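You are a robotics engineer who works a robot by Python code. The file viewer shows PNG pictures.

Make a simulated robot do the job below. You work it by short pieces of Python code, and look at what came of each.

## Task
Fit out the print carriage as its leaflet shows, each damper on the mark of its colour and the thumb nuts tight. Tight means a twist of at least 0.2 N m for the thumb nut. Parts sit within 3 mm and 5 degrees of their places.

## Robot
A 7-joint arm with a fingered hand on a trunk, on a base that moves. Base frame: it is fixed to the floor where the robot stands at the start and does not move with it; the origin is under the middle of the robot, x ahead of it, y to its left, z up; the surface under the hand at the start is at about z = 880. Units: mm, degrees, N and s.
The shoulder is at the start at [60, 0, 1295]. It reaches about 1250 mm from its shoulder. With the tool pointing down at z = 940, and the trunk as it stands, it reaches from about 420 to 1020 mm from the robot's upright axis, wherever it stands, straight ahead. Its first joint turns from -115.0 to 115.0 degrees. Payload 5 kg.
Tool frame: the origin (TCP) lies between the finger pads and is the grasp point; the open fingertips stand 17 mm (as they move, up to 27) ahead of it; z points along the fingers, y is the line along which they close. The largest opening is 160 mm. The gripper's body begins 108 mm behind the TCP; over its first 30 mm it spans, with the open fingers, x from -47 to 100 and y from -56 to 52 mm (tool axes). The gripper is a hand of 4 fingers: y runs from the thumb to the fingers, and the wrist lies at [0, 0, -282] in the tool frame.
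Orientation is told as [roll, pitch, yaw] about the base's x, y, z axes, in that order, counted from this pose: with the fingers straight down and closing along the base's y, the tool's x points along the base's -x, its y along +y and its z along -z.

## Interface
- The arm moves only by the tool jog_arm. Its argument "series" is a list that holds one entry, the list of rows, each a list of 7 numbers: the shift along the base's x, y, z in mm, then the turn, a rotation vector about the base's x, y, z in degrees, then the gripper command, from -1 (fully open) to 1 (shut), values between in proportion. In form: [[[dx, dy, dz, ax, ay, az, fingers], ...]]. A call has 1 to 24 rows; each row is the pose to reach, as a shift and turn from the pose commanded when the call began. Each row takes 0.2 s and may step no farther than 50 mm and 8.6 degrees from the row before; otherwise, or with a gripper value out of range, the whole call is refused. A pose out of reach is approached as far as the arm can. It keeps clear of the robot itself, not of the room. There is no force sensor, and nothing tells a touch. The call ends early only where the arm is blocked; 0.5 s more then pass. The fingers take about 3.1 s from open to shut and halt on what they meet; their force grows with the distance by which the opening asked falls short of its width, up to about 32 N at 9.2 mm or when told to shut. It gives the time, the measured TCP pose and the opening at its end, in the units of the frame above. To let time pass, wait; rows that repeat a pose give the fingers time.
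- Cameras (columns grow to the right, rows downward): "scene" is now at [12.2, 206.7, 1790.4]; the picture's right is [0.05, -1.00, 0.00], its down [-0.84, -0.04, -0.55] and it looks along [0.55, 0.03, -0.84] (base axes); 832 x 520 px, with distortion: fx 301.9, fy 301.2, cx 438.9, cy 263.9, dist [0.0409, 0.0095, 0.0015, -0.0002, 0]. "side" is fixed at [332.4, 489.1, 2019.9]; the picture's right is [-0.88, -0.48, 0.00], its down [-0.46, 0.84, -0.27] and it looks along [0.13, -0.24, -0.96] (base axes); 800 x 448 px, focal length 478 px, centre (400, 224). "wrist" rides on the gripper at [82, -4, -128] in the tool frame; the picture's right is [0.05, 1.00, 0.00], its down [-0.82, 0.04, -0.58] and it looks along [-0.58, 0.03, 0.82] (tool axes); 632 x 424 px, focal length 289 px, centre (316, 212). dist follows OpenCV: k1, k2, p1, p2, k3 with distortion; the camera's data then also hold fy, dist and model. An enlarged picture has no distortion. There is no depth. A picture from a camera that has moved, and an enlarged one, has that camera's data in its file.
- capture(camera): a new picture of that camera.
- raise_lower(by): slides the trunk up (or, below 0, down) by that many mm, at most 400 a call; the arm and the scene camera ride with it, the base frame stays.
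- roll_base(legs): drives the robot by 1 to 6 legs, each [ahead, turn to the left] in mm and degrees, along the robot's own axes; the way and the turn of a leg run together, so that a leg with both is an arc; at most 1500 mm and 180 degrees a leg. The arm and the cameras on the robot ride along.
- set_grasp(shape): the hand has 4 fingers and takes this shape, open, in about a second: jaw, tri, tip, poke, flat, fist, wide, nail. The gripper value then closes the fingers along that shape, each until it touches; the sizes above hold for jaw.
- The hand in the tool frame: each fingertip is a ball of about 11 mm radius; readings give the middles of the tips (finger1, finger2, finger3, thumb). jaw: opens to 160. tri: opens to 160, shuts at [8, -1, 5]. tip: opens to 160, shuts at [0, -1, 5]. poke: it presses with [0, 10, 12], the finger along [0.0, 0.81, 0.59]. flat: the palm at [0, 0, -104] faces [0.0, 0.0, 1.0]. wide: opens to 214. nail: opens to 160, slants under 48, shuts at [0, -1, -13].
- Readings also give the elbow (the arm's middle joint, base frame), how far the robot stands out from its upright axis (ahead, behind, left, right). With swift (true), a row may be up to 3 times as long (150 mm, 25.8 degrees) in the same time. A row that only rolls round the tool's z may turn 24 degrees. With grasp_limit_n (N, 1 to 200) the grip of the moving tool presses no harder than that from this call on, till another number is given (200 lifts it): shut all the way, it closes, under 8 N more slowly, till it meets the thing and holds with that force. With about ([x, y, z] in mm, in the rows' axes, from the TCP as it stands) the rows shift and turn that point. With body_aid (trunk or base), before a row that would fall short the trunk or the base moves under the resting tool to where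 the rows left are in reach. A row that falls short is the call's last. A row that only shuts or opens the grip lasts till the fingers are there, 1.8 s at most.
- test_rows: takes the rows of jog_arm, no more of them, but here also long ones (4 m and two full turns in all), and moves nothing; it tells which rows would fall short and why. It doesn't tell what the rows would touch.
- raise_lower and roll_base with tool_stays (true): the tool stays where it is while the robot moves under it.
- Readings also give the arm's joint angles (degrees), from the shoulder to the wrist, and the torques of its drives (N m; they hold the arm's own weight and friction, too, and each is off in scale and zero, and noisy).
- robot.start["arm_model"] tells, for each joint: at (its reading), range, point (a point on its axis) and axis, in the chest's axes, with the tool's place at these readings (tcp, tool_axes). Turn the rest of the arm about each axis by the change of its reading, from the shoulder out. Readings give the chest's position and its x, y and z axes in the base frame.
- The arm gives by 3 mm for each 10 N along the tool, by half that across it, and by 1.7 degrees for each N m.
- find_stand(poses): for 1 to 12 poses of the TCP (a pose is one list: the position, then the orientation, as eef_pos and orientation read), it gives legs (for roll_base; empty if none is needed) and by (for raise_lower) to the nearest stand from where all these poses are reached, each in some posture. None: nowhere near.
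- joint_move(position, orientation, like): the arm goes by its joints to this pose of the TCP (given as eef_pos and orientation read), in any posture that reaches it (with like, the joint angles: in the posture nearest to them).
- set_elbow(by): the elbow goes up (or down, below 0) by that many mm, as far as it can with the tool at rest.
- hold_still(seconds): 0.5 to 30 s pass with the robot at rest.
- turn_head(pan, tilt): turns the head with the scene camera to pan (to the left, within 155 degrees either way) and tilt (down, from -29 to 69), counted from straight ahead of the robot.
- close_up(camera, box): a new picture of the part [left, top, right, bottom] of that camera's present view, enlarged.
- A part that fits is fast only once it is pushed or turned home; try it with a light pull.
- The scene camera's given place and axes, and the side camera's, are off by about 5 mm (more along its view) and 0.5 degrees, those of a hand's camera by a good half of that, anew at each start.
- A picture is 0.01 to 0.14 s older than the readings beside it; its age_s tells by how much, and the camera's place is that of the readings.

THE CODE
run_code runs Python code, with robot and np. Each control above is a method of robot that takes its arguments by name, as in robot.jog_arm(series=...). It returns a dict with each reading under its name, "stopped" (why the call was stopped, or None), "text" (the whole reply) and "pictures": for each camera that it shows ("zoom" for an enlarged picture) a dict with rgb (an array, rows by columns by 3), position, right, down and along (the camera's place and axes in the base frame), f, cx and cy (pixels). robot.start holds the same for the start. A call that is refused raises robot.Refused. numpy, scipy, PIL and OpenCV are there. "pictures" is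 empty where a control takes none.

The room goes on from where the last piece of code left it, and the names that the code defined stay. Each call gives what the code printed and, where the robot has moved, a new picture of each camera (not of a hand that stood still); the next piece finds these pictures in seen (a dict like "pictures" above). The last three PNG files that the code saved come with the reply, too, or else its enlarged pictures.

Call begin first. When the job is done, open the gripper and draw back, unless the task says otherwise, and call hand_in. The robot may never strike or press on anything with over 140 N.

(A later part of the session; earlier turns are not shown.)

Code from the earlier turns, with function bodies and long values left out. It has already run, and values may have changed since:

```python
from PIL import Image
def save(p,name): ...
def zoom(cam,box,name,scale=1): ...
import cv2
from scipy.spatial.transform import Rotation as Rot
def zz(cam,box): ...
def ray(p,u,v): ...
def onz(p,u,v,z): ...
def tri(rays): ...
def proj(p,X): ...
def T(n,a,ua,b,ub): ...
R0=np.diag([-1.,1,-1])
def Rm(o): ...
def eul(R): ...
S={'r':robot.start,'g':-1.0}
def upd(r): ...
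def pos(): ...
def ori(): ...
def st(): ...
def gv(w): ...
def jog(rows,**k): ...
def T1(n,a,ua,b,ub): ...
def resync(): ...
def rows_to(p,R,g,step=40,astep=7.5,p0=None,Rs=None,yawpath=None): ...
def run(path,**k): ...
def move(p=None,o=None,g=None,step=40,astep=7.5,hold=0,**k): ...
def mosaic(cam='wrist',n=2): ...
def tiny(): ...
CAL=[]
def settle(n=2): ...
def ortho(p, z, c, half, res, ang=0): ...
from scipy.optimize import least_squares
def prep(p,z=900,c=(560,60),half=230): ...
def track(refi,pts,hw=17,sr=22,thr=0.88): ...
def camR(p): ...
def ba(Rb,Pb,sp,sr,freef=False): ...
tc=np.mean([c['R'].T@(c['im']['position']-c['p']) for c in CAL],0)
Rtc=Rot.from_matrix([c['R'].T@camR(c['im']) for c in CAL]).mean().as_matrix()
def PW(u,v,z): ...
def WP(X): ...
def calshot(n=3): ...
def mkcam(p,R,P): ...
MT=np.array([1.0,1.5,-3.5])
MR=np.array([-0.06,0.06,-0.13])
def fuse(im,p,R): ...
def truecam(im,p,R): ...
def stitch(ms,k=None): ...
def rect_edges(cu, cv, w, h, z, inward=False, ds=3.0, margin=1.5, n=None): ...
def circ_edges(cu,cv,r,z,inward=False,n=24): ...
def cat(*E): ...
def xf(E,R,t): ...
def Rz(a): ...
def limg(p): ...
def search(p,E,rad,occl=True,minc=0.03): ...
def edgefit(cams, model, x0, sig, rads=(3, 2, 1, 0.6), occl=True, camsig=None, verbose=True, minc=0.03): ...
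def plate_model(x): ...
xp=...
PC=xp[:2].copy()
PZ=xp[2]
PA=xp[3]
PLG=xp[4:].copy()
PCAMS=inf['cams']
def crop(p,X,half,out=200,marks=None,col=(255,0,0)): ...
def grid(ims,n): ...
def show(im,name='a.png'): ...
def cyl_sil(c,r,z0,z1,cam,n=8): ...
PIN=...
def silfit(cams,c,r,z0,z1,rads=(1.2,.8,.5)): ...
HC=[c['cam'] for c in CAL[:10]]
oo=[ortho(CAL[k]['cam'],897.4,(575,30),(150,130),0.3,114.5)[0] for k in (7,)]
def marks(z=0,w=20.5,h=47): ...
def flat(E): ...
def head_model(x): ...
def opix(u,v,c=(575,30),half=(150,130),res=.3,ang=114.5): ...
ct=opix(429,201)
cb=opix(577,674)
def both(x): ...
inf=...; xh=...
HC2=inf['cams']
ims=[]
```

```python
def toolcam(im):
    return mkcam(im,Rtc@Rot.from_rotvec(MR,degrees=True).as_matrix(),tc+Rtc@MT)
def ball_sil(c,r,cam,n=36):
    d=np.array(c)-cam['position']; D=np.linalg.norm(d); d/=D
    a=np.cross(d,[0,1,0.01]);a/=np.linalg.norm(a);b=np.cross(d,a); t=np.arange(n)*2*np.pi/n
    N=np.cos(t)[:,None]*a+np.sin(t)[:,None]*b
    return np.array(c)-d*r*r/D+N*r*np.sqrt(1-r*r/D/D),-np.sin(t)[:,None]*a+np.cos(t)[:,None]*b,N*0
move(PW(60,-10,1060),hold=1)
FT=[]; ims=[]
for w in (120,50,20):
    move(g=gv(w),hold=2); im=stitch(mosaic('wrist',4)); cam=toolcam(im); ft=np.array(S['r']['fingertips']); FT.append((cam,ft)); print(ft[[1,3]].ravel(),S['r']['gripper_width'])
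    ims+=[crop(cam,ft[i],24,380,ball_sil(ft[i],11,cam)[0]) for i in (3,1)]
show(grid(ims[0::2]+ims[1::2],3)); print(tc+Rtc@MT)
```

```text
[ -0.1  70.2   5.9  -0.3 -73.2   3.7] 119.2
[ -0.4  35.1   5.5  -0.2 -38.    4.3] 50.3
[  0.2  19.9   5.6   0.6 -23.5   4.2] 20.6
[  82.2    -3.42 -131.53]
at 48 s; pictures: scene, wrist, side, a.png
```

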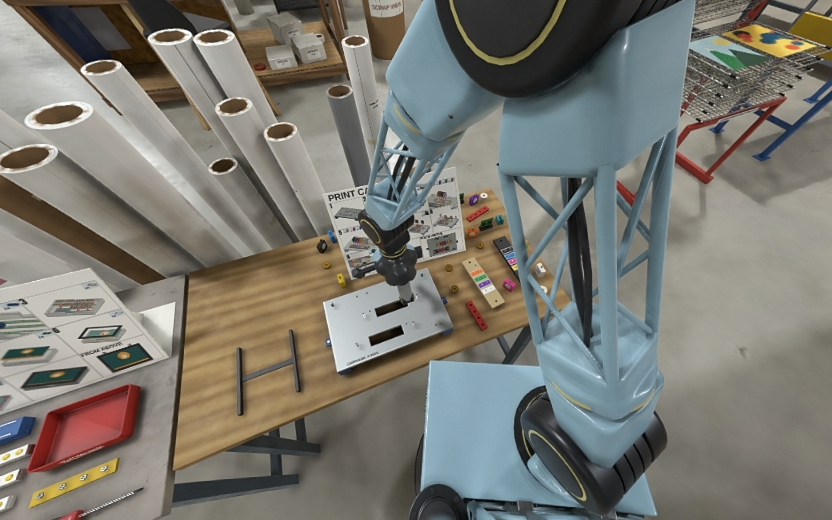

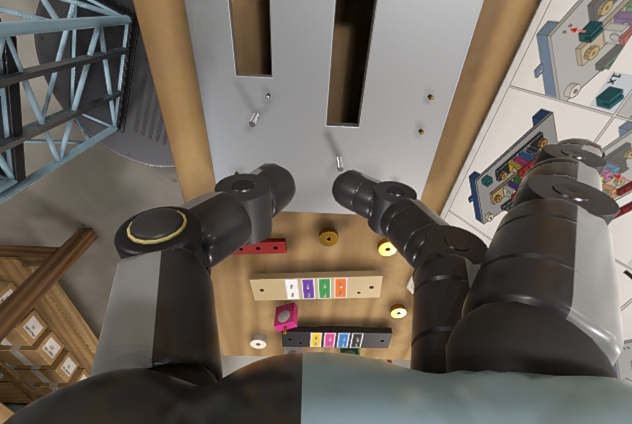

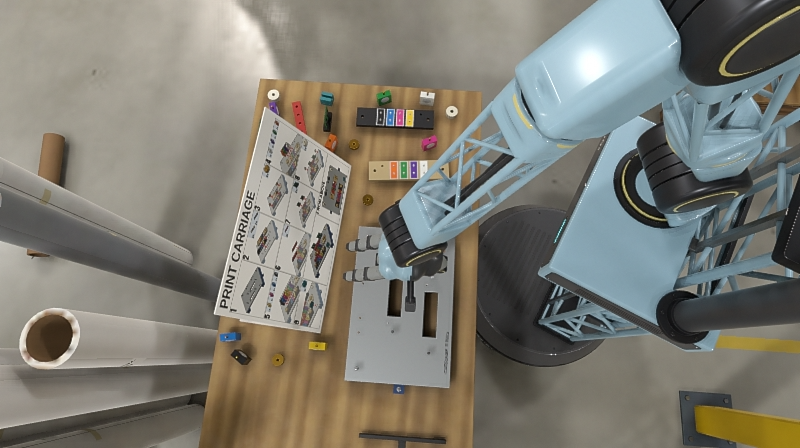

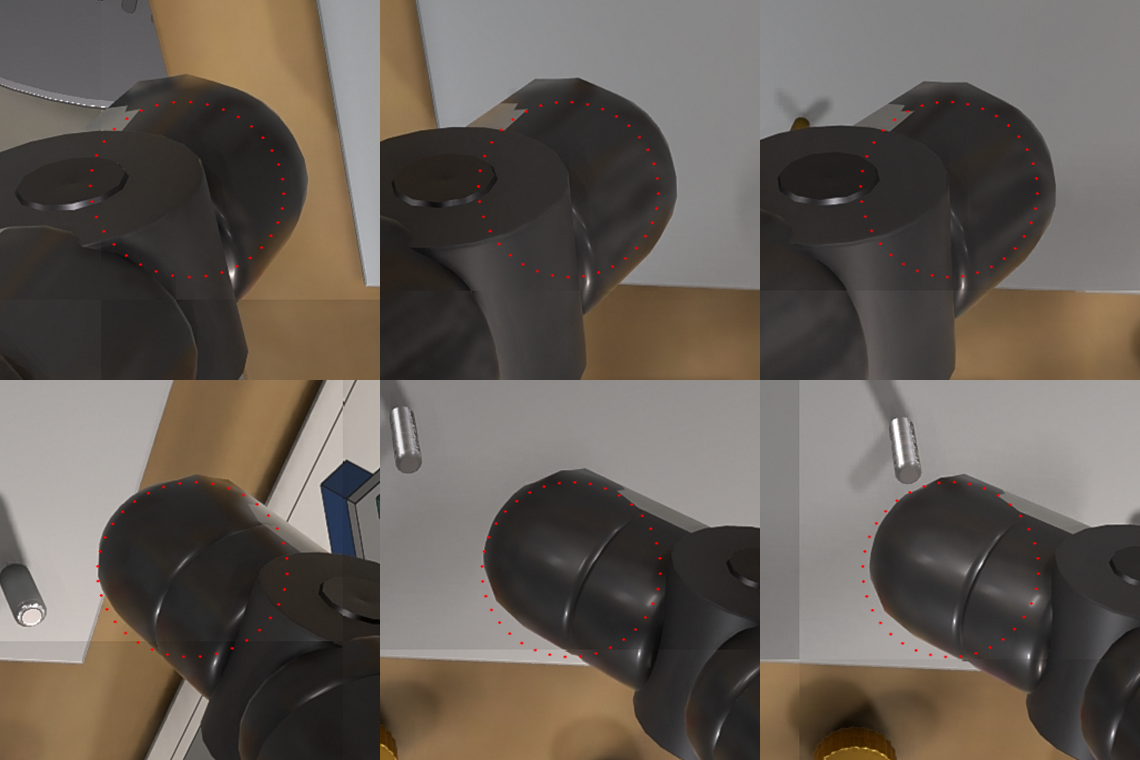

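```python
def shot(n=2,rows=None):
    ms=mosaic('wrist',n); im=stitch(ms); c=truecam(im,pos(),Rm(ori())); c['eef']=pos(); c['eR']=Rm(ori()); return c
def plate_E(): return plate_model(np.r_[PC,PZ,PA,PLG])
def locate(c,E,rads=(2.5,1.2,.6),sig=(.5,.08),occl=True):
    x,inf=edgefit([c],lambda x:E,[0],[1],rads=rads,camsig=sig,verbose=False,occl=occl)
    c2=inf['cams'][0]; return c2,inf
def tcp_of(c):
    R=camR(c)@(Rtc@Rot.from_rotvec(MR,degrees=True).as_matrix()).T
    return c['position']-R@(tc+Rtc@MT),R
move(PW(0,-24,960),-65.5,g=gv(8),hold=1)
for z in (945,938,936,935,934,933,932,931,930,929):
    move(PW(0,-24,z),step=8,hold=1); c=shot(2); c2,inf=locate(c,plate_E()); p,R=tcp_of(c2)
    print(z,'read',WP(pos()),'vis',WP(p),eul(R),inf['n'],round(inf['inl'],2),S['r']['joint torques'][1],S['r']['joint torques'][3],np.array(S['r']['fingertips'])[[1,3],2])
move(PW(0,-24,960),step=10); tiny()
```

```text
945 read [ -0.92 -25.48 943.8 ] vis [ -0.43 -24.66 943.81] [  0.1   -0.31 -65.37] 130 0.79 -28.65 -4.18 [5.9 4. ]
938 read [ -0.92 -25.48 939.3 ] vis [ -0.64 -24.87 939.19] [  0.04  -0.31 -65.39] 129 0.8 -27.3 -4.92 [5.9 4. ]
936 read [ -1.   -25.89 938.8 ] vis [ -0.64 -25.25 938.99] [ -0.13  -0.21 -65.39] 125 0.95 -26.35 -4.88 [5.9 4. ]
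935 read [ -1.7  -25.02 938.3 ] vis [ -0.67 -25.16 938.55] [ -0.16  -0.18 -65.41] 129 0.89 -24.47 -4.01 [5.9 2.8]
934 read [ -1.73 -25.33 938.5 ] vis [ -0.69 -25.37 938.8 ] [ -0.23  -0.19 -65.38] 126 0.9 -25.16 -3.54 [5.9 4.1]
933 read [ -0.61 -25.52 938.  ] vis [ -0.64 -25.75 938.83] [ -0.35  -0.17 -65.35] 123 0.93 -22.55 -3.26 [6.2 4.1]
932 read [ -0.12 -24.2  938.5 ] vis [ -0.59 -25.03 938.66] [ -0.35  -0.15 -65.34] 124 0.87 -23.42 -1.69 [6.4 4.1]
931 read [ -0.17 -24.07 938.2 ] vis [ -0.62 -24.98 938.51] [ -0.36  -0.13 -65.38] 126 0.9 -20.11 -2.24 [6.4 4.1]
930 read [ -0.16 -24.29 938.3 ] vis [ -0.6  -25.19 938.44] [ -0.38  -0.16 -65.36] 123 0.83 -20.49 -2.17 [6.4 4.1]
929 read [ -0.11 -24.42 938.3 ] vis [ -0.49 -25.27 938.18] [ -0.27  -0.15 -65.41] 124 0.92 -19.57 0.33 [6.4 4.1]
at 57 s; pictures: scene, wrist, side, t.png
```

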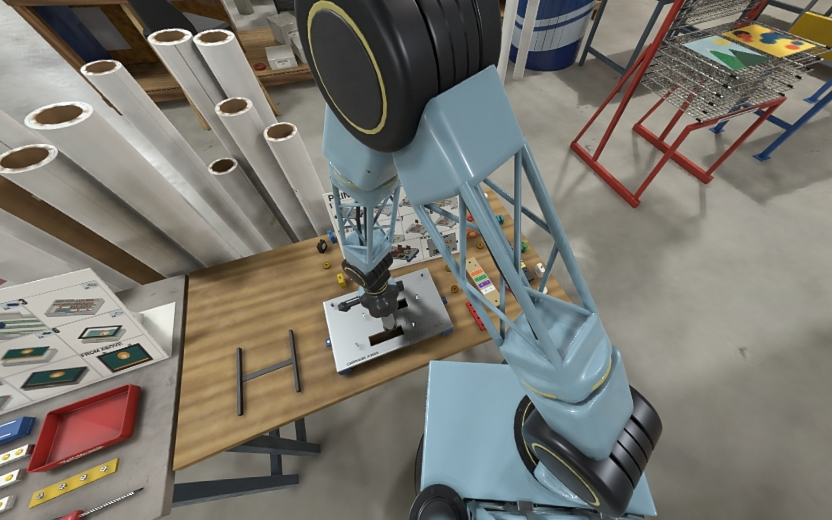

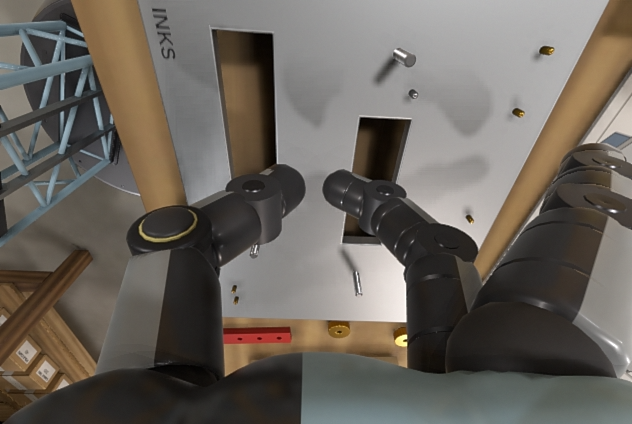

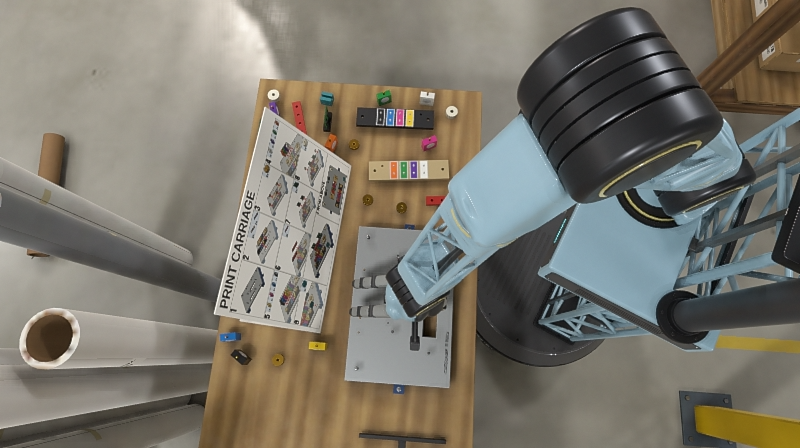

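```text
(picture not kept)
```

```python
move(PW(0,-24,1100),-30)
move([420,230,1380],[0,0,3]); move(o=[0,44,3],g=gv(26),hold=2); st()
def scene_at(X,half):
    c=robot.capture(camera='scene')['pictures']['scene']
    Y=np.array(X)-c['position']; Y=np.array([Y@c['right'],Y@c['down'],Y@c['along']])
    K=np.array([[c['f'],0,c['cx']],[0,c['fy'],c['cy']],[0,0,1]])
    u,v=cv2.projectPoints(Y[None],np.zeros(3),np.zeros(3),K,np.array(c['dist']))[0].ravel(); h=half*c['f']/Y[2]
    return zz('scene',[int(max(0,u-1.6*h)),int(max(0,v-h)),int(min(832,u+1.6*h)),int(min(520,v+h))])
def profile():
    p,R=pos(),Rm(ori()); c=scene_at(p+R@[0,0,-30],75)
    yy,zz_=np.meshgrid(np.arange(-90,90,.3)+.15,np.arange(-100,40,.3)+.15)
    X=p+np.stack([0*yy,yy,zz_],-1)@R.T
    uv=proj(c,X.reshape(-1,3)).reshape(*yy.shape,2).astype(np.float32)-.5
    im=cv2.remap(c['rgb'],uv[...,0],uv[...,1],cv2.INTER_CUBIC)
    for y in range(-80,81,10):
        for z in range(-90,40,10): cv2.circle(im,(int((y+90)/.3),int((z+100)/.3)),2 if y==0 or z==0 else 1,(255,0,0),-1)
    ft=np.array(S['r']['fingertips']); print(ft.ravel(),S['r']['gripper_width'])
    for i in (1,3): cv2.circle(im,(int((ft[i,1]+90)/.3),int((ft[i,2]+100)/.3)),int(11/.3),(0,255,0),1)
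    return im
ims=[profile()]
upd(robot.set_grasp(shape='nail')); S['g']=-1
for w in (44,26,12):
    move(g=gv(w),hold=2); ims.append(profile())
show(grid(ims,2))
```

```text
t 62.5 pos [418.5, 230.3, 1380.4] ori [0.1, 43.7, 3.2] w 27.0 q [-12.1, 16.2, 13.6, 102.4, 12.6, 102.5, -68.5] tq [-4.05, -22.35, 2.08, -16.3, 0.7, 1.85, -0.15]
[ 29.5 123.5 -15.1   0.1  23.9   6.1 -29.6 123.7 -15.1  -0.2 -25.8   3.8] 27.0
[ 30.  123.4 -14.2   0.2  32.8 -11.9 -29.4 123.4 -14.3  -0.3 -35.3 -13.6] 47.1
[ 30.4 124.1 -15.2  -0.1  23.3 -12.1 -30.  125.  -15.    0.3 -26.3 -14.3] 25.4
[ 30.4 124.1 -15.2   0.4  15.7 -12.2 -30.  125.  -15.    0.3 -19.8 -13.4] 11.2
at 70 s; pictures: scene, wrist, side, a.png
```

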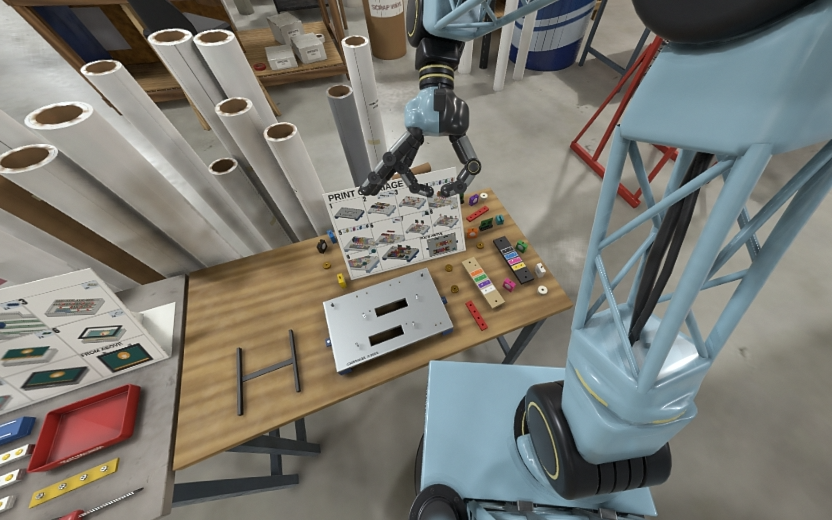

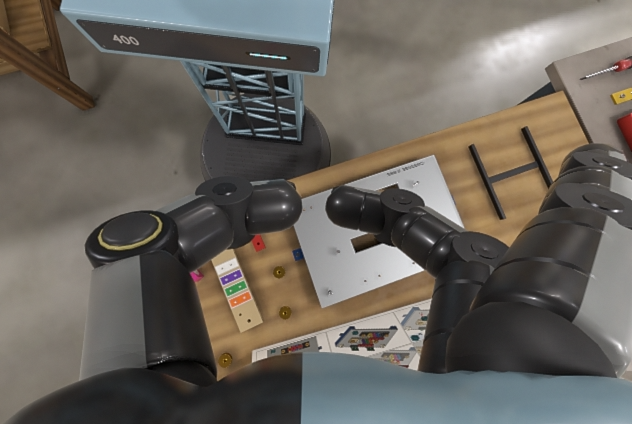

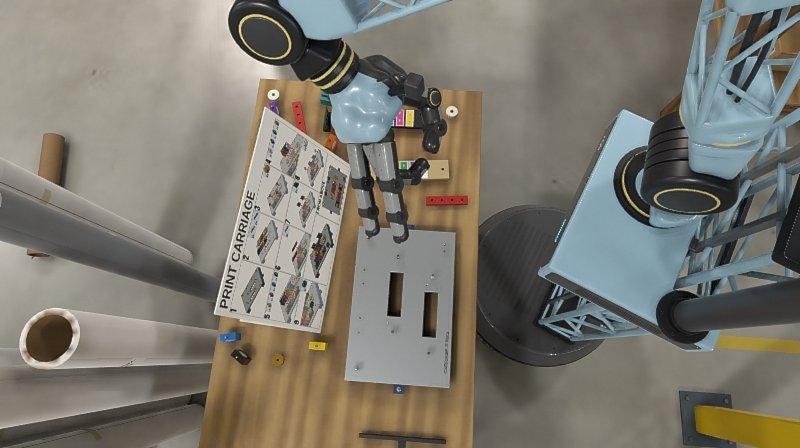

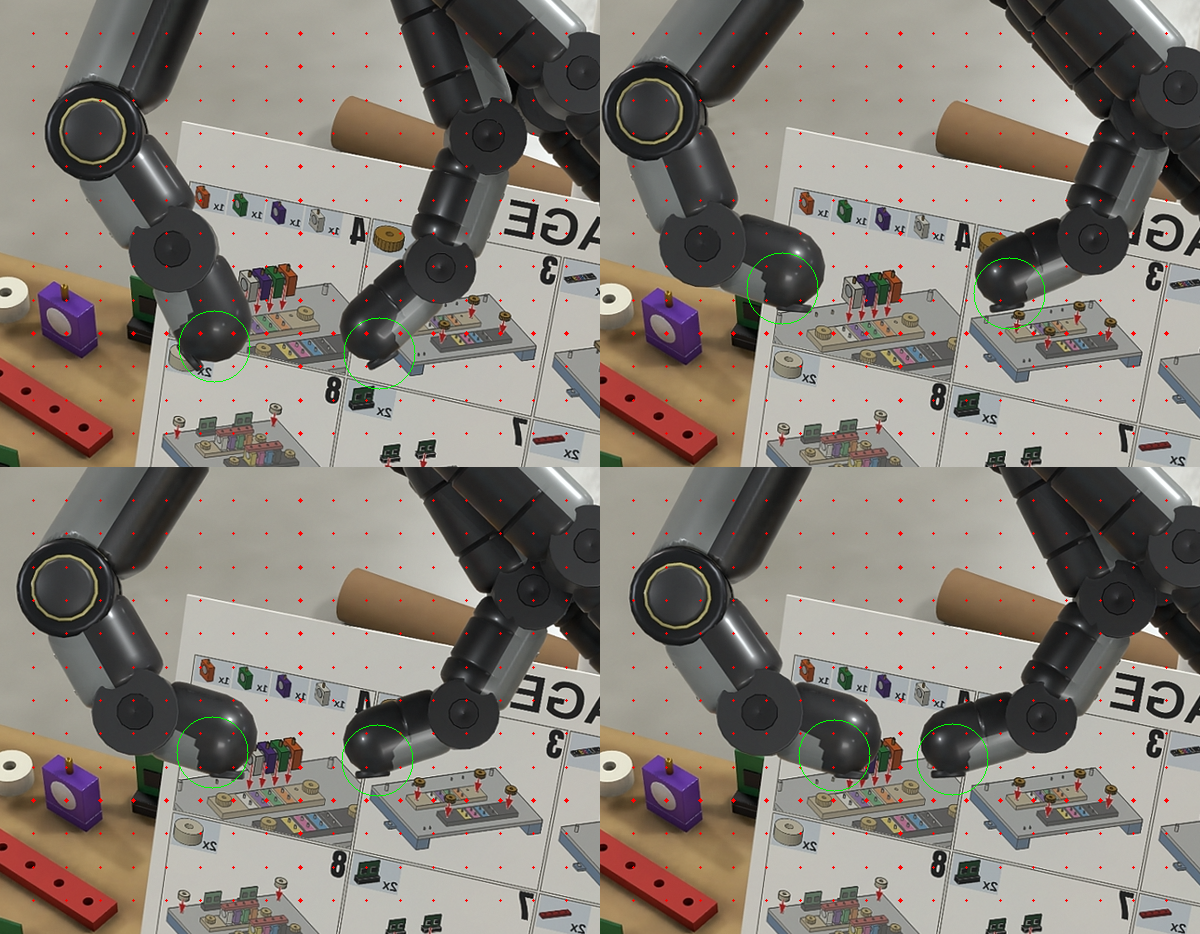

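```python
upd(robot.set_grasp(shape='jaw')); S['g']=-1
TV=[]
move([400,300,1200],[0,30,24.5])
for p,o in [(PW(0,-50,1060),[0,38,24.5]),(PW(0,-30,1060),[30,20,24.5]),(PW(0,-30,1060),[-30,20,24.5]),(PW(40,-20,1060),[0,35,100]),(PW(-40,-20,1060),[0,35,-65])]:
    move(p,o,hold=1); c=shot(2); c2,inf=locate(c,plate_E(),rads=(5,3,1.5,.6),sig=(2,.1)); p,R=tcp_of(c2); TV.append(c)
    p0,_=tcp_of(c)
    print(o,'d base',p-p0,'d tool',R.T@(p-p0),inf['dc'][0,3:],inf['n'],round(inf['inl'],2))
move(PW(0,-30,1100),[0,0,24.5]); tiny()
```

```text
[0, 38, 24.5] d base [ 1.58  0.97 -0.98] d tool [-2.05  0.23 -0.36] [-0.03 -0.   -0.13] 119 0.85
[30, 20, 24.5] d base [ 1.1  -0.46 -0.58] d tool [-0.96 -0.89 -0.2 ] [ 0.17  0.09 -0.06] 180 0.84
[-30, 20, 24.5] d base [ 0.64  1.15 -0.51] d tool [-1.16  0.74 -0.28] [-0.1  -0.05 -0.04] 163 0.91
[0, 35, 100] d base [ 0.67  1.56 -0.35] d tool [-1.37 -0.92 -0.53] [-0.    0.1  -0.08] 180 0.93
[0, 35, -65] d base [ 0.4  -0.96 -0.49] d tool [-1.13 -0.05 -0.19] [ 0.02 -0.02 -0.05] 175 0.93
at 90 s; pictures: scene, wrist, side, t.png
```

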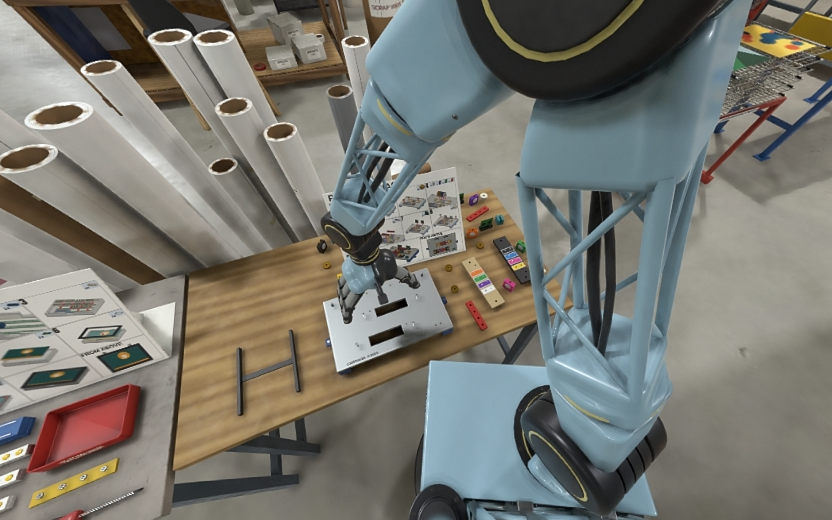

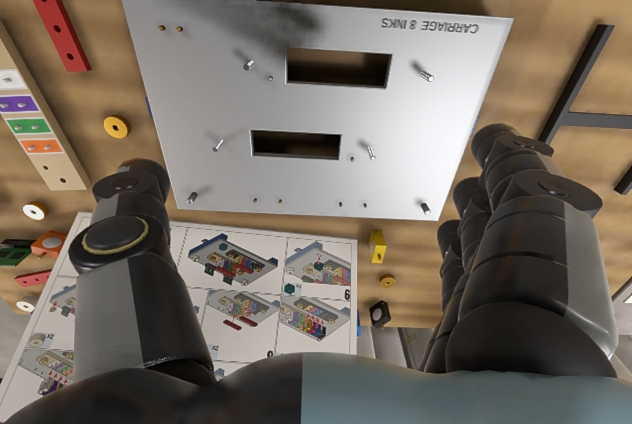

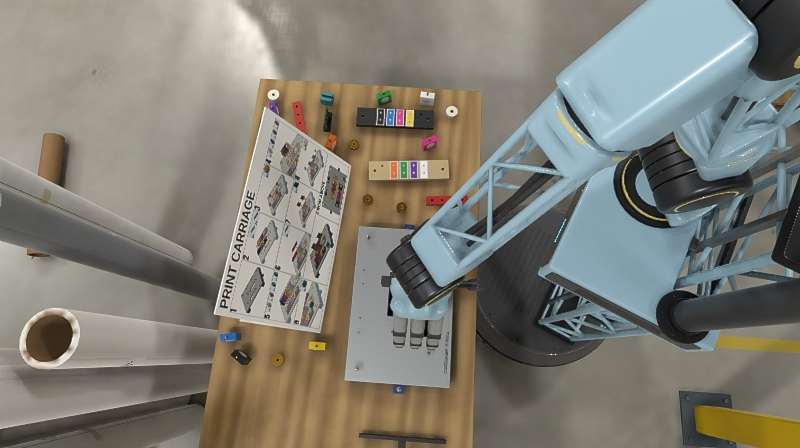

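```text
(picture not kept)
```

```python
MT=MT+Rtc.T@np.array([0,0,-2.7]); PZ+=2.7; xh[2]+=2.7; xh[13]+=2.7
for c in HC2+PCAMS: c['position']=c['position']+[0,0,2.7]
def mk_model(o):
    def m(x):
        p,w1,h1,w2,h2=x
        E=cat(*[flat(rect_edges(u*p,0,w,h,0,n=(4,10))) for u in (-1.5,-.5,.5,1.5) for w,h in ((w1,h1),(w2,h2))])
        return xf(E,Rz(xh[o+3]),xh[o:o+3])
    return m
for o in (0,11): edgefit([HC2[k] for k in (0,2,5,6,7)],mk_model(o),[25,17.6,44.4,20.4,47.2],[1]*5,rads=(.7,.5,.4))
oo=[ortho(HC2[k],922,(640,20),(200,170),0.5,0)[0] for k in (0,2)]
show(np.hstack(oo))
```

```text
fit [24.92 15.89 43.95 20.08 46.9 ] n 981 med 0.07 inl 0.97
fit [24.9  15.7  43.56 20.36 47.41] n 1120 med 0.08 inl 0.98
at 90 s; pictures: a.png
```

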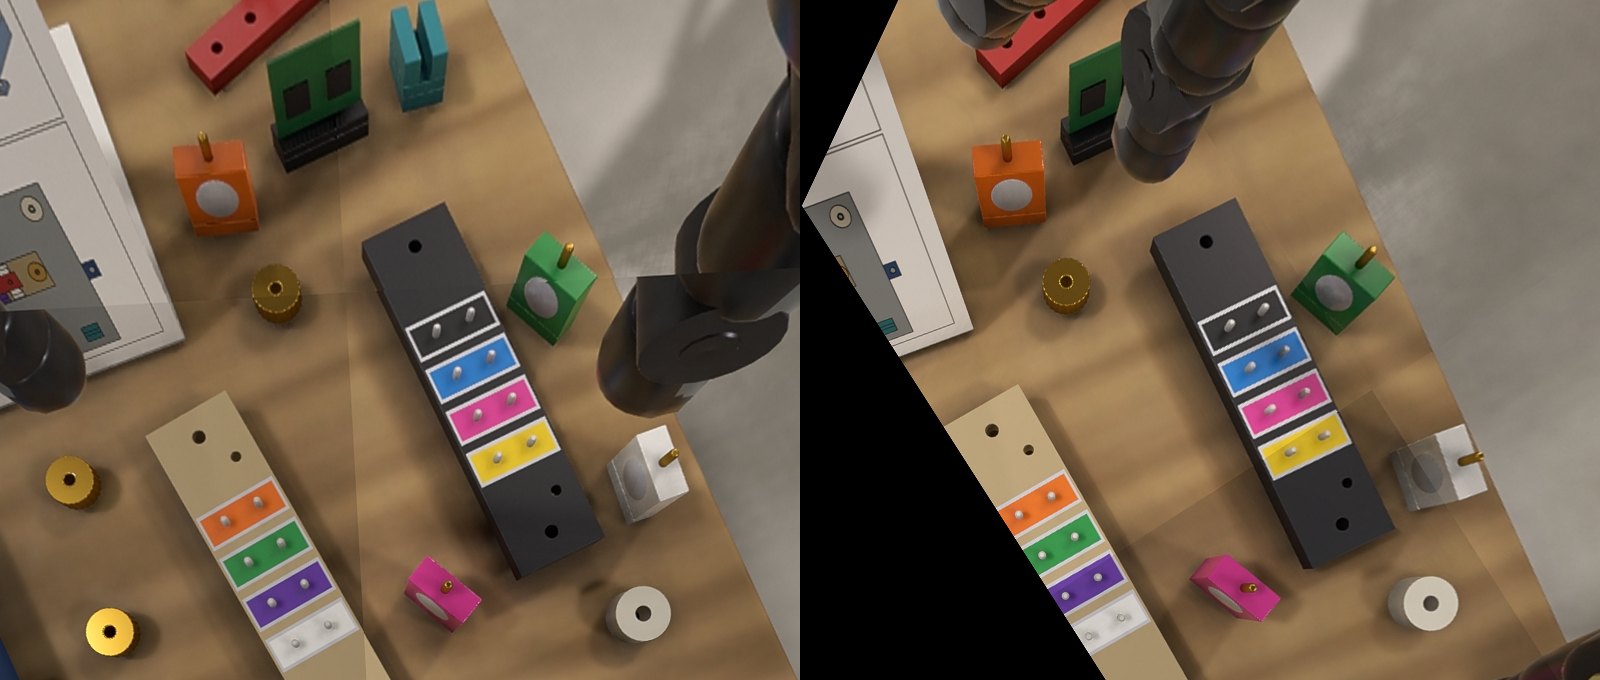

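```python
def box_top(x): return xf(rect_edges(0,0,x[4],x[5],0,n=(12,6)),Rz(x[3]),np.array(x[:3]))
def disc_top(x): return cat(circ_edges(x[0],x[1],x[3],x[2],n=36),flat(circ_edges(x[0],x[1],x[4],x[2],True,n=16)))
PART={}
for k,g in {'pink':(515,-3.5,922,50),'green':(677.5,-60,922,45),'white':(577.5,-110,922,25),'orange':(729,115,922,92)}.items():
    x,inf=edgefit(HC2,box_top,[*g,35,15],[5,5,5,10,2,2],rads=(4,3,2,1,.6),occl=False); PART[k]=x
for k,g in {'nut1':(685,84,897,13,3),'nut2':(580,197,897,13,3),'nut3':(498,175,897,13,3),'roller2':(508,-113,900,14,4)}.items():
    x,inf=edgefit(HC2,disc_top,g,[5,5,5,2,1],rads=(5,3,2,1,.6),occl=False); PART[k]=x
def bar_model(x):
    E=cat(rect_edges(0,0,x[4],x[5],0,n=(24,6)),*[flat(circ_edges(u*x[6],0,x[7],0,True,16)) for u in(-1.5,-.5,.5,1.5)])
    return xf(E,Rz(x[3]),np.array(x[:3]))
PART['bar1'],inf=edgefit(HC2,bar_model,[409,105,893.5,29.4,104,20,25,3],[5,5,5,3,3,3,1,1],rads=(5,3,2,1,.6))
ims=[]
for k in PART:
    x=PART[k]; E=(box_top if len(x)==6 else disc_top if len(x)==5 else bar_model)(x)
    mk=E[0]
    for j in ((6,5) if k!='bar1' else (4,8)): ims.append(crop(HC2[j],x[:3]-[0,0,8],32 if k!='bar1' else 60,220,mk,(0,255,255)))
show(grid(ims,6))
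```

```text
fit [516.06  -3.19 918.85  50.87  35.63  15.8 ] n 358 med 0.12 inl 0.83
fit [679.19 -61.34 918.75  48.85  35.23  15.46] n 305 med 0.13 inl 0.73
fit [ 579.77 -113.09  918.82   19.82   35.78   15.83] n 302 med 0.07 inl 0.94
fit [732.66 116.66 919.39  95.4   34.69  15.73] n 218 med 0.16 inl 0.67
fit [684.83  86.39 894.93  13.18   2.85] n 477 med 0.15 inl 0.75
fit [580.47 199.03 895.07  13.07   2.95] n 416 med 0.10 inl 0.91
fit [497.57 177.06 894.96  13.08   3.01] n 431 med 0.13 inl 0.82
fit [ 507.49 -114.33  895.27   15.02    4.08] n 431 med 0.06 inl 0.97
fit [408.6  105.73 890.22  29.66 103.55  21.87  24.9    2.97] n 687 med 0.08 inl 0.94
at 90 s; pictures: a.png
```

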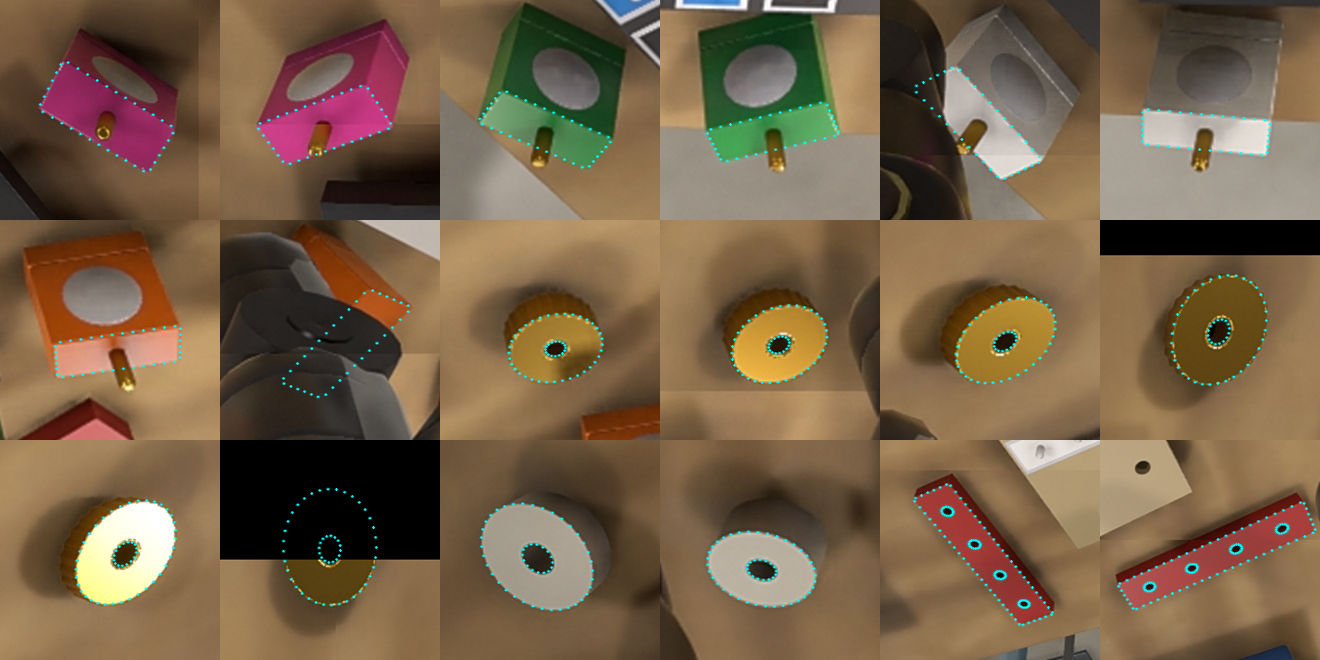

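```python
ims=[]
for k,j in (('green',5),('white',5),('orange',6),('bar1',4),('bar1',8),('pink',5)):
    x=PART[k]; c=HC2[j]; cs=[x[:3]+Rz(x[3])@[sx*x[4]/2,sy*x[5]/2,0] for sx in(-1,1) for sy in(-1,1)]
    X=min(cs,key=lambda q:np.linalg.norm(q[:2]-c['position'][:2]))
    mk=np.array([[X[0],X[1],z] for z in range(876,891,2)])
    ims.append(crop(c,[X[0],X[1],883],10,220,mk,(0,255,255)))
show(grid(ims,6))
def HP(o,al,ac,z): return np.r_[xh[o:o+2]+(Rz(xh[o+3])@[al,ac,0])[:2],z]
move(HP(0,-12,0,1080),29.8,g=gv(68))
move(HP(0,-12,0,945),hold=2); st(); print(S['r']['fingertips'])
```

```text
t 94.0 pos [513.5, 76.8, 945.3] ori [-0.1, 0.0, 29.8] w 68.1 q [-6.2, 36.4, 4.0, 132.6, -12.5, 11.4, -98.1] tq [-3.66, -27.59, 1.68, -3.5, 0.14, -0.06, -0.18]
[[30.2, 44.5, 5.9], [-0.2, 43.7, 5.8], [-30.9, 44.4, 5.7], [-0.2, -47.2, 3.9]]
at 94 s; pictures: scene, wrist, side, a.png
```

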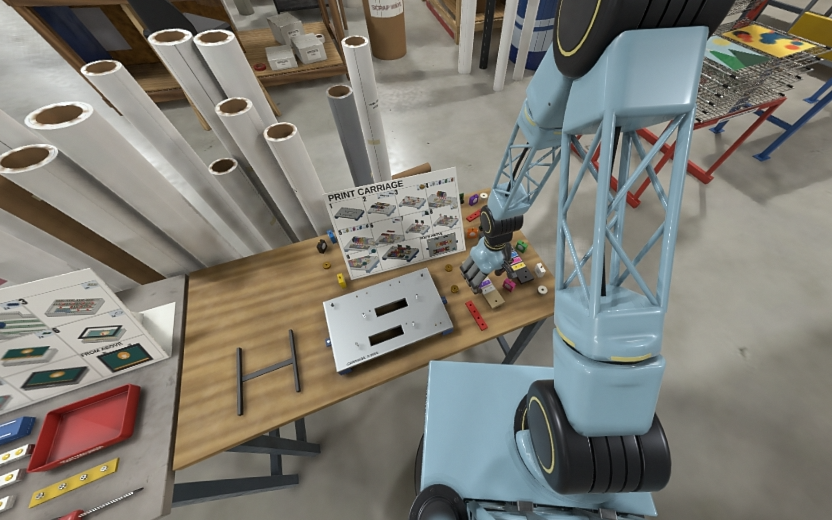

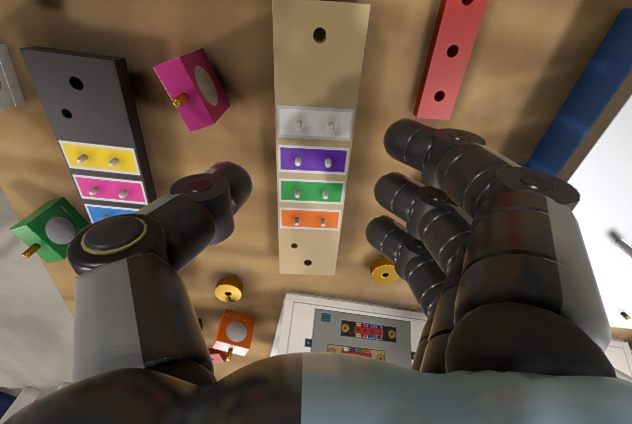

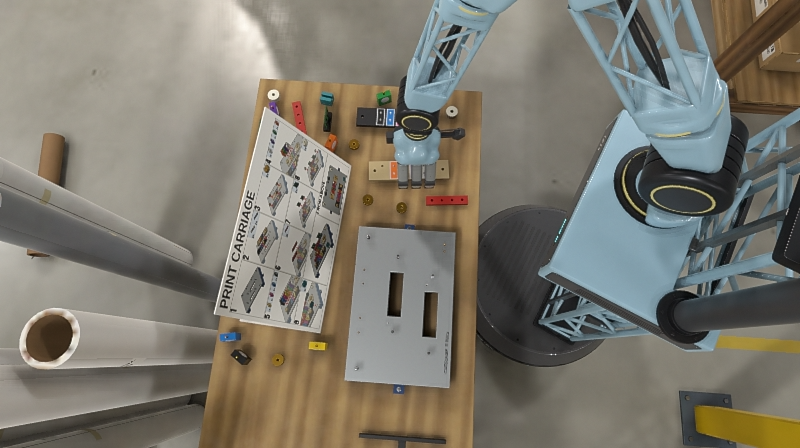

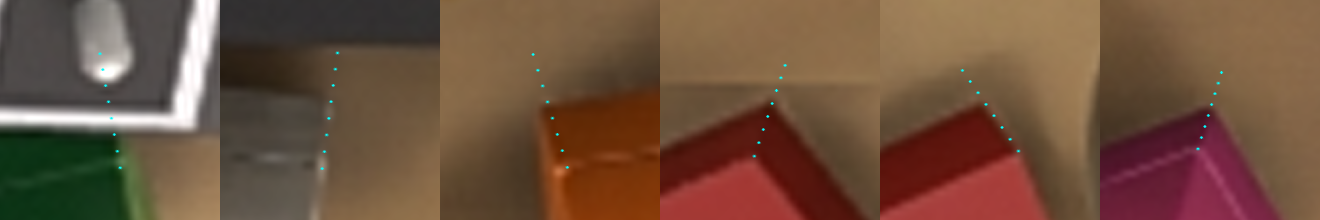

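```python
TZ=882.3
def head_local(kind):
    s=1 if kind=='tan' else -1; w2,h2=(20.08,46.9) if s>0 else (20.36,47.4); w1,h1=(15.89,43.95) if s>0 else (15.7,43.56)
    E=[flat(circ_edges(84.63,0,3.36,0,True)),flat(circ_edges(-84.63,0,3.36,0,True)),flat(circ_edges(s*65.7,-11.95,2.57,0,True,16))]
    E+=[flat(rect_edges(u*24.92,0,w,h,0,n=(4,8))) for u in (-1.5,-.5,.5,1.5) for w,h in ((w1,h1),(w2,h2))]
    R_=rect_edges(0,0,198.9,49.6,0,n=(30,10))
    if s<0:
        k=(np.abs(R_[0][:,0])>52); R_=tuple(a[k] for a in R_)
    return cat(R_,*E)
HL={k:head_local(k) for k in('tan','black')}
def rv(R): return Rot.from_matrix(R).as_rotvec(degrees=True)
def RV(v): return Rot.from_rotvec(v,degrees=True).as_matrix()
def nudge(dp,drv=(0,0,0),hold=1,step=10,**k):
    return move(S['cp']+np.array(dp),RV(np.array(drv,float))@S['cR'],hold=hold,step=step,**k)
def meas(E,n=2,rads=(2.5,1.2,.6)):
    c=shot(n); c2,inf=locate(c,E,rads); p,R=tcp_of(c2); S['cam']=c2; S['inf']=inf; return p,R
def servo(pt,Rt,E,tol=.3,atol=.15,it=5,n=2,quiet=False,rads=(2.5,1.2,.6)):
    for i in range(it+1):
        p,R=meas(E,n,rads); e=np.array(pt)-p; er=rv(Rt@R.T); inf=S['inf']
        if not quiet: print(' err',e,er,'n',inf['n'],'inl %.2f'%inf['inl'],'dc',inf['dc'][0,:3])
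        if inf['inl']<.4 or np.linalg.norm(inf['dc'][0,:3])>3: raise RuntimeError('poor fit')
        if (np.abs(e[:2]).max()<tol and abs(e[2])<max(tol,.7) and abs(er[2])<atol and np.abs(er[:2]).max()<max(.35,atol)) or i==it: break
        nudge(e,er*[.7,.7,1])
    return p,R
def overlay(c,E,name='a.png',size=1000,col=(255,0,0),box=None):
    im=c['rgb'].copy()
    for q in proj(c,E[0] if isinstance(E,tuple) else E):
        if np.all(np.abs(q)<5000): cv2.circle(im,(int(q[0]*16-8),int(q[1]*16-8)),16,col,-1,cv2.LINE_AA,4)
    if box: H,W=im.shape[:2]; im=im[int(box[1]*H):int(box[3]*H),int(box[0]*W):int(box[2]*W)]
    s=size/im.shape[1]; im=cv2.resize(im,None,fx=s,fy=s,interpolation=cv2.INTER_AREA if s<1 else cv2.INTER_CUBIC)
    if name: show(im,name)
    return im
Et=xf(HL['tan'],Rz(xh[3]),xh[:3])
move(HP(0,-12,.8,925),step=10,hold=1)
servo(HP(0,-12,.8,925),Rm([0,0,xh[3]]),Et,tol=.5,atol=.25)
nudge([0,0,-22],step=8)
p,R=meas(Et); print(p,eul(R),HP(0,-12,.8,903))
move(g=gv(54),hold=1); move(g=1,hold=3,grasp_limit_n=25); st(); print(S['r']['fingertips']); tiny()
```

```text
err [-0.14  0.51  0.12] [ 0.08  0.11 -0.01] n 324 inl 0.98 dc [-0.36 -0.68  0.33]
 err [ 0.28  0.61 -0.33] [ 0.1   0.19 -0.02] n 324 inl 0.98 dc [-0.32 -0.7   0.42]
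 err [ 0.19 -0.71 -0.13] [ 0.15  0.19 -0.02] n 324 inl 0.96 dc [ 0.35 -0.71 -0.19]
 err [-0.01  0.28  0.09] [ 0.01  0.18 -0.02] n 323 inl 0.98 dc [ 0.66 -0.46  0.8 ]
[516.66  79.29 902.83] [ 0.32 -0.28 29.78] [516.77  79.27 903.  ]
t 99.7 pos [516.0, 79.9, 902.1] ori [0.5, -0.2, 29.6] w 45.3 q [-6.8, 42.1, 3.1, 131.2, -13.4, 6.9, -97.3] tq [-3.18, -30.58, 1.97, -2.15, 0.44, -0.02, -0.51]
[[30.8, 33.3, 6.5], [-0.4, 33.4, 6.7], [-29.6, 33.2, 6.1], [1.0, -34.0, 4.8]]
at 100 s; pictures: scene, wrist, side, t.png
```

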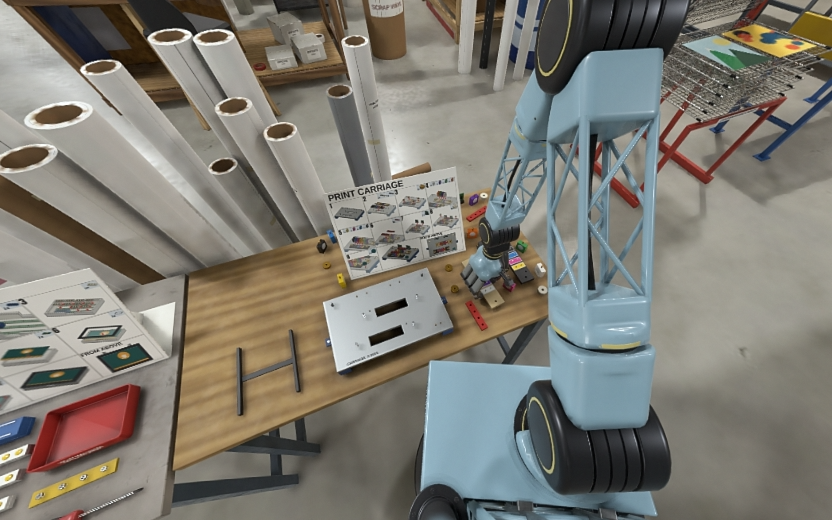

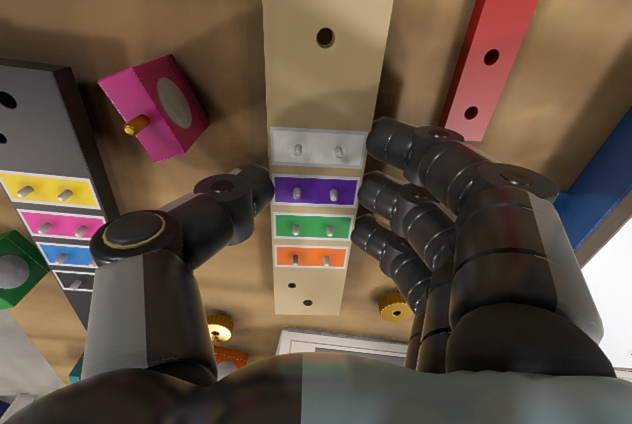

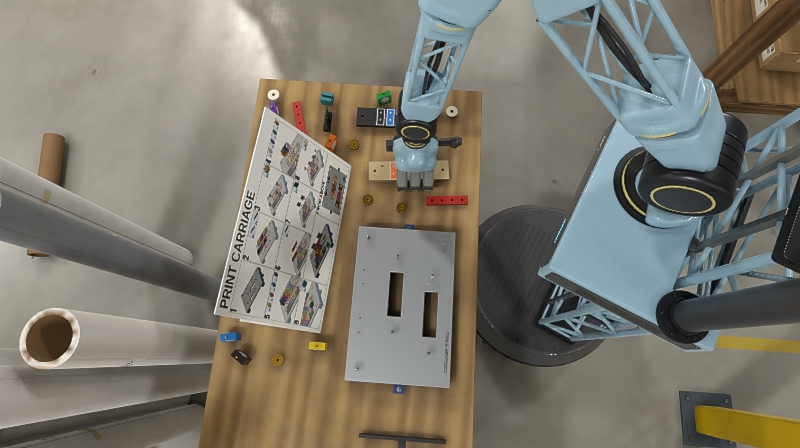

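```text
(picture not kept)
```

```python
def inhand(EL,R0_,t0,c=None,sig=(3,3,3,3,3,3),rads=(3,1.5,.8,.5),n=2,occl=True,verbose=True):
    # pose of a held part in the tool frame
    c=shot(n) if c is None else c
    tcam=toolcam(c)
    m=lambda x: xf(EL,RV(x[3:])@R0_,t0+x[:3])
    x,inf=edgefit([tcam],m,np.zeros(6),sig,rads=rads,occl=occl,verbose=False)
    R,t=RV(x[3:])@R0_,t0+x[:3]
    if verbose: print('in hand t',t,'tilt',rv(R@R0.T),'n',inf['n'],'inl %.2f'%inf['inl'])
    S['tcam']=tcam; S['hE']=m(x); S['hinf']=inf
    return R,t
Rg=Rm([0,0,xh[3]]); HR=Rg.T@Rz(xh[3]); Ht=Rg.T@(xh[:3]-HP(0,-12,.8,902.8))
HR,Ht=inhand(HL['tan'],HR,Ht)
nudge([0,0,24],step=8); HR,Ht=inhand(HL['tan'],HR,Ht)
nudge([0,0,90],step=25)
def tcp_for(Rp,tp,HR,Ht):
    R=Rp@HR.T; return np.array(tp)-R@Ht,R
RH=Rz(PA+90)
pt,Rt=tcp_for(RH,PW(20,17,PZ+10+60),HR,Ht); print(pt,eul(Rt))
move([470,220,1030],70); move([pt[0],pt[1],1030],114.6); move(pt,Rt,step=20,hold=1); st()
HR,Ht=inhand(HL['tan'],HR,Ht)
c2,inf=locate(shot(2),plate_E()); print(inf['n'],inf['inl'],inf['dc']); p,R=tcp_of(c2)
overlay(c2,cat(plate_E(),xf(HL['tan'],R@HR,p+R@Ht)))
```

```text
in hand t [-12.32   0.6    1.3 ] tilt [0.99 0.35 0.28] n 323 inl 0.97
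in hand t [-12.31   0.62   1.34] tilt [1.1  0.51 0.26] n 320 inl 0.93
[412.3  363.95 990.95] [  1.1   -0.52 114.85]
t 106.4 pos [411.5, 365.7, 989.1] ori [1.2, -0.7, 114.8] w 45.6 q [-23.6, 36.2, 25.7, 126.3, -34.4, 25.1, -127.8] tq [-2.83, -29.17, 5.66, -7.38, 0.29, -0.11, -0.34]
in hand t [-12.4    0.56   1.46] tilt [1.02 0.59 0.21] n 321 inl 0.94
100 0.81 [[ 0.36 -0.15 -0.04  0.03  0.06 -0.04]]
at 106 s; pictures: scene, wrist, side, a.png
```

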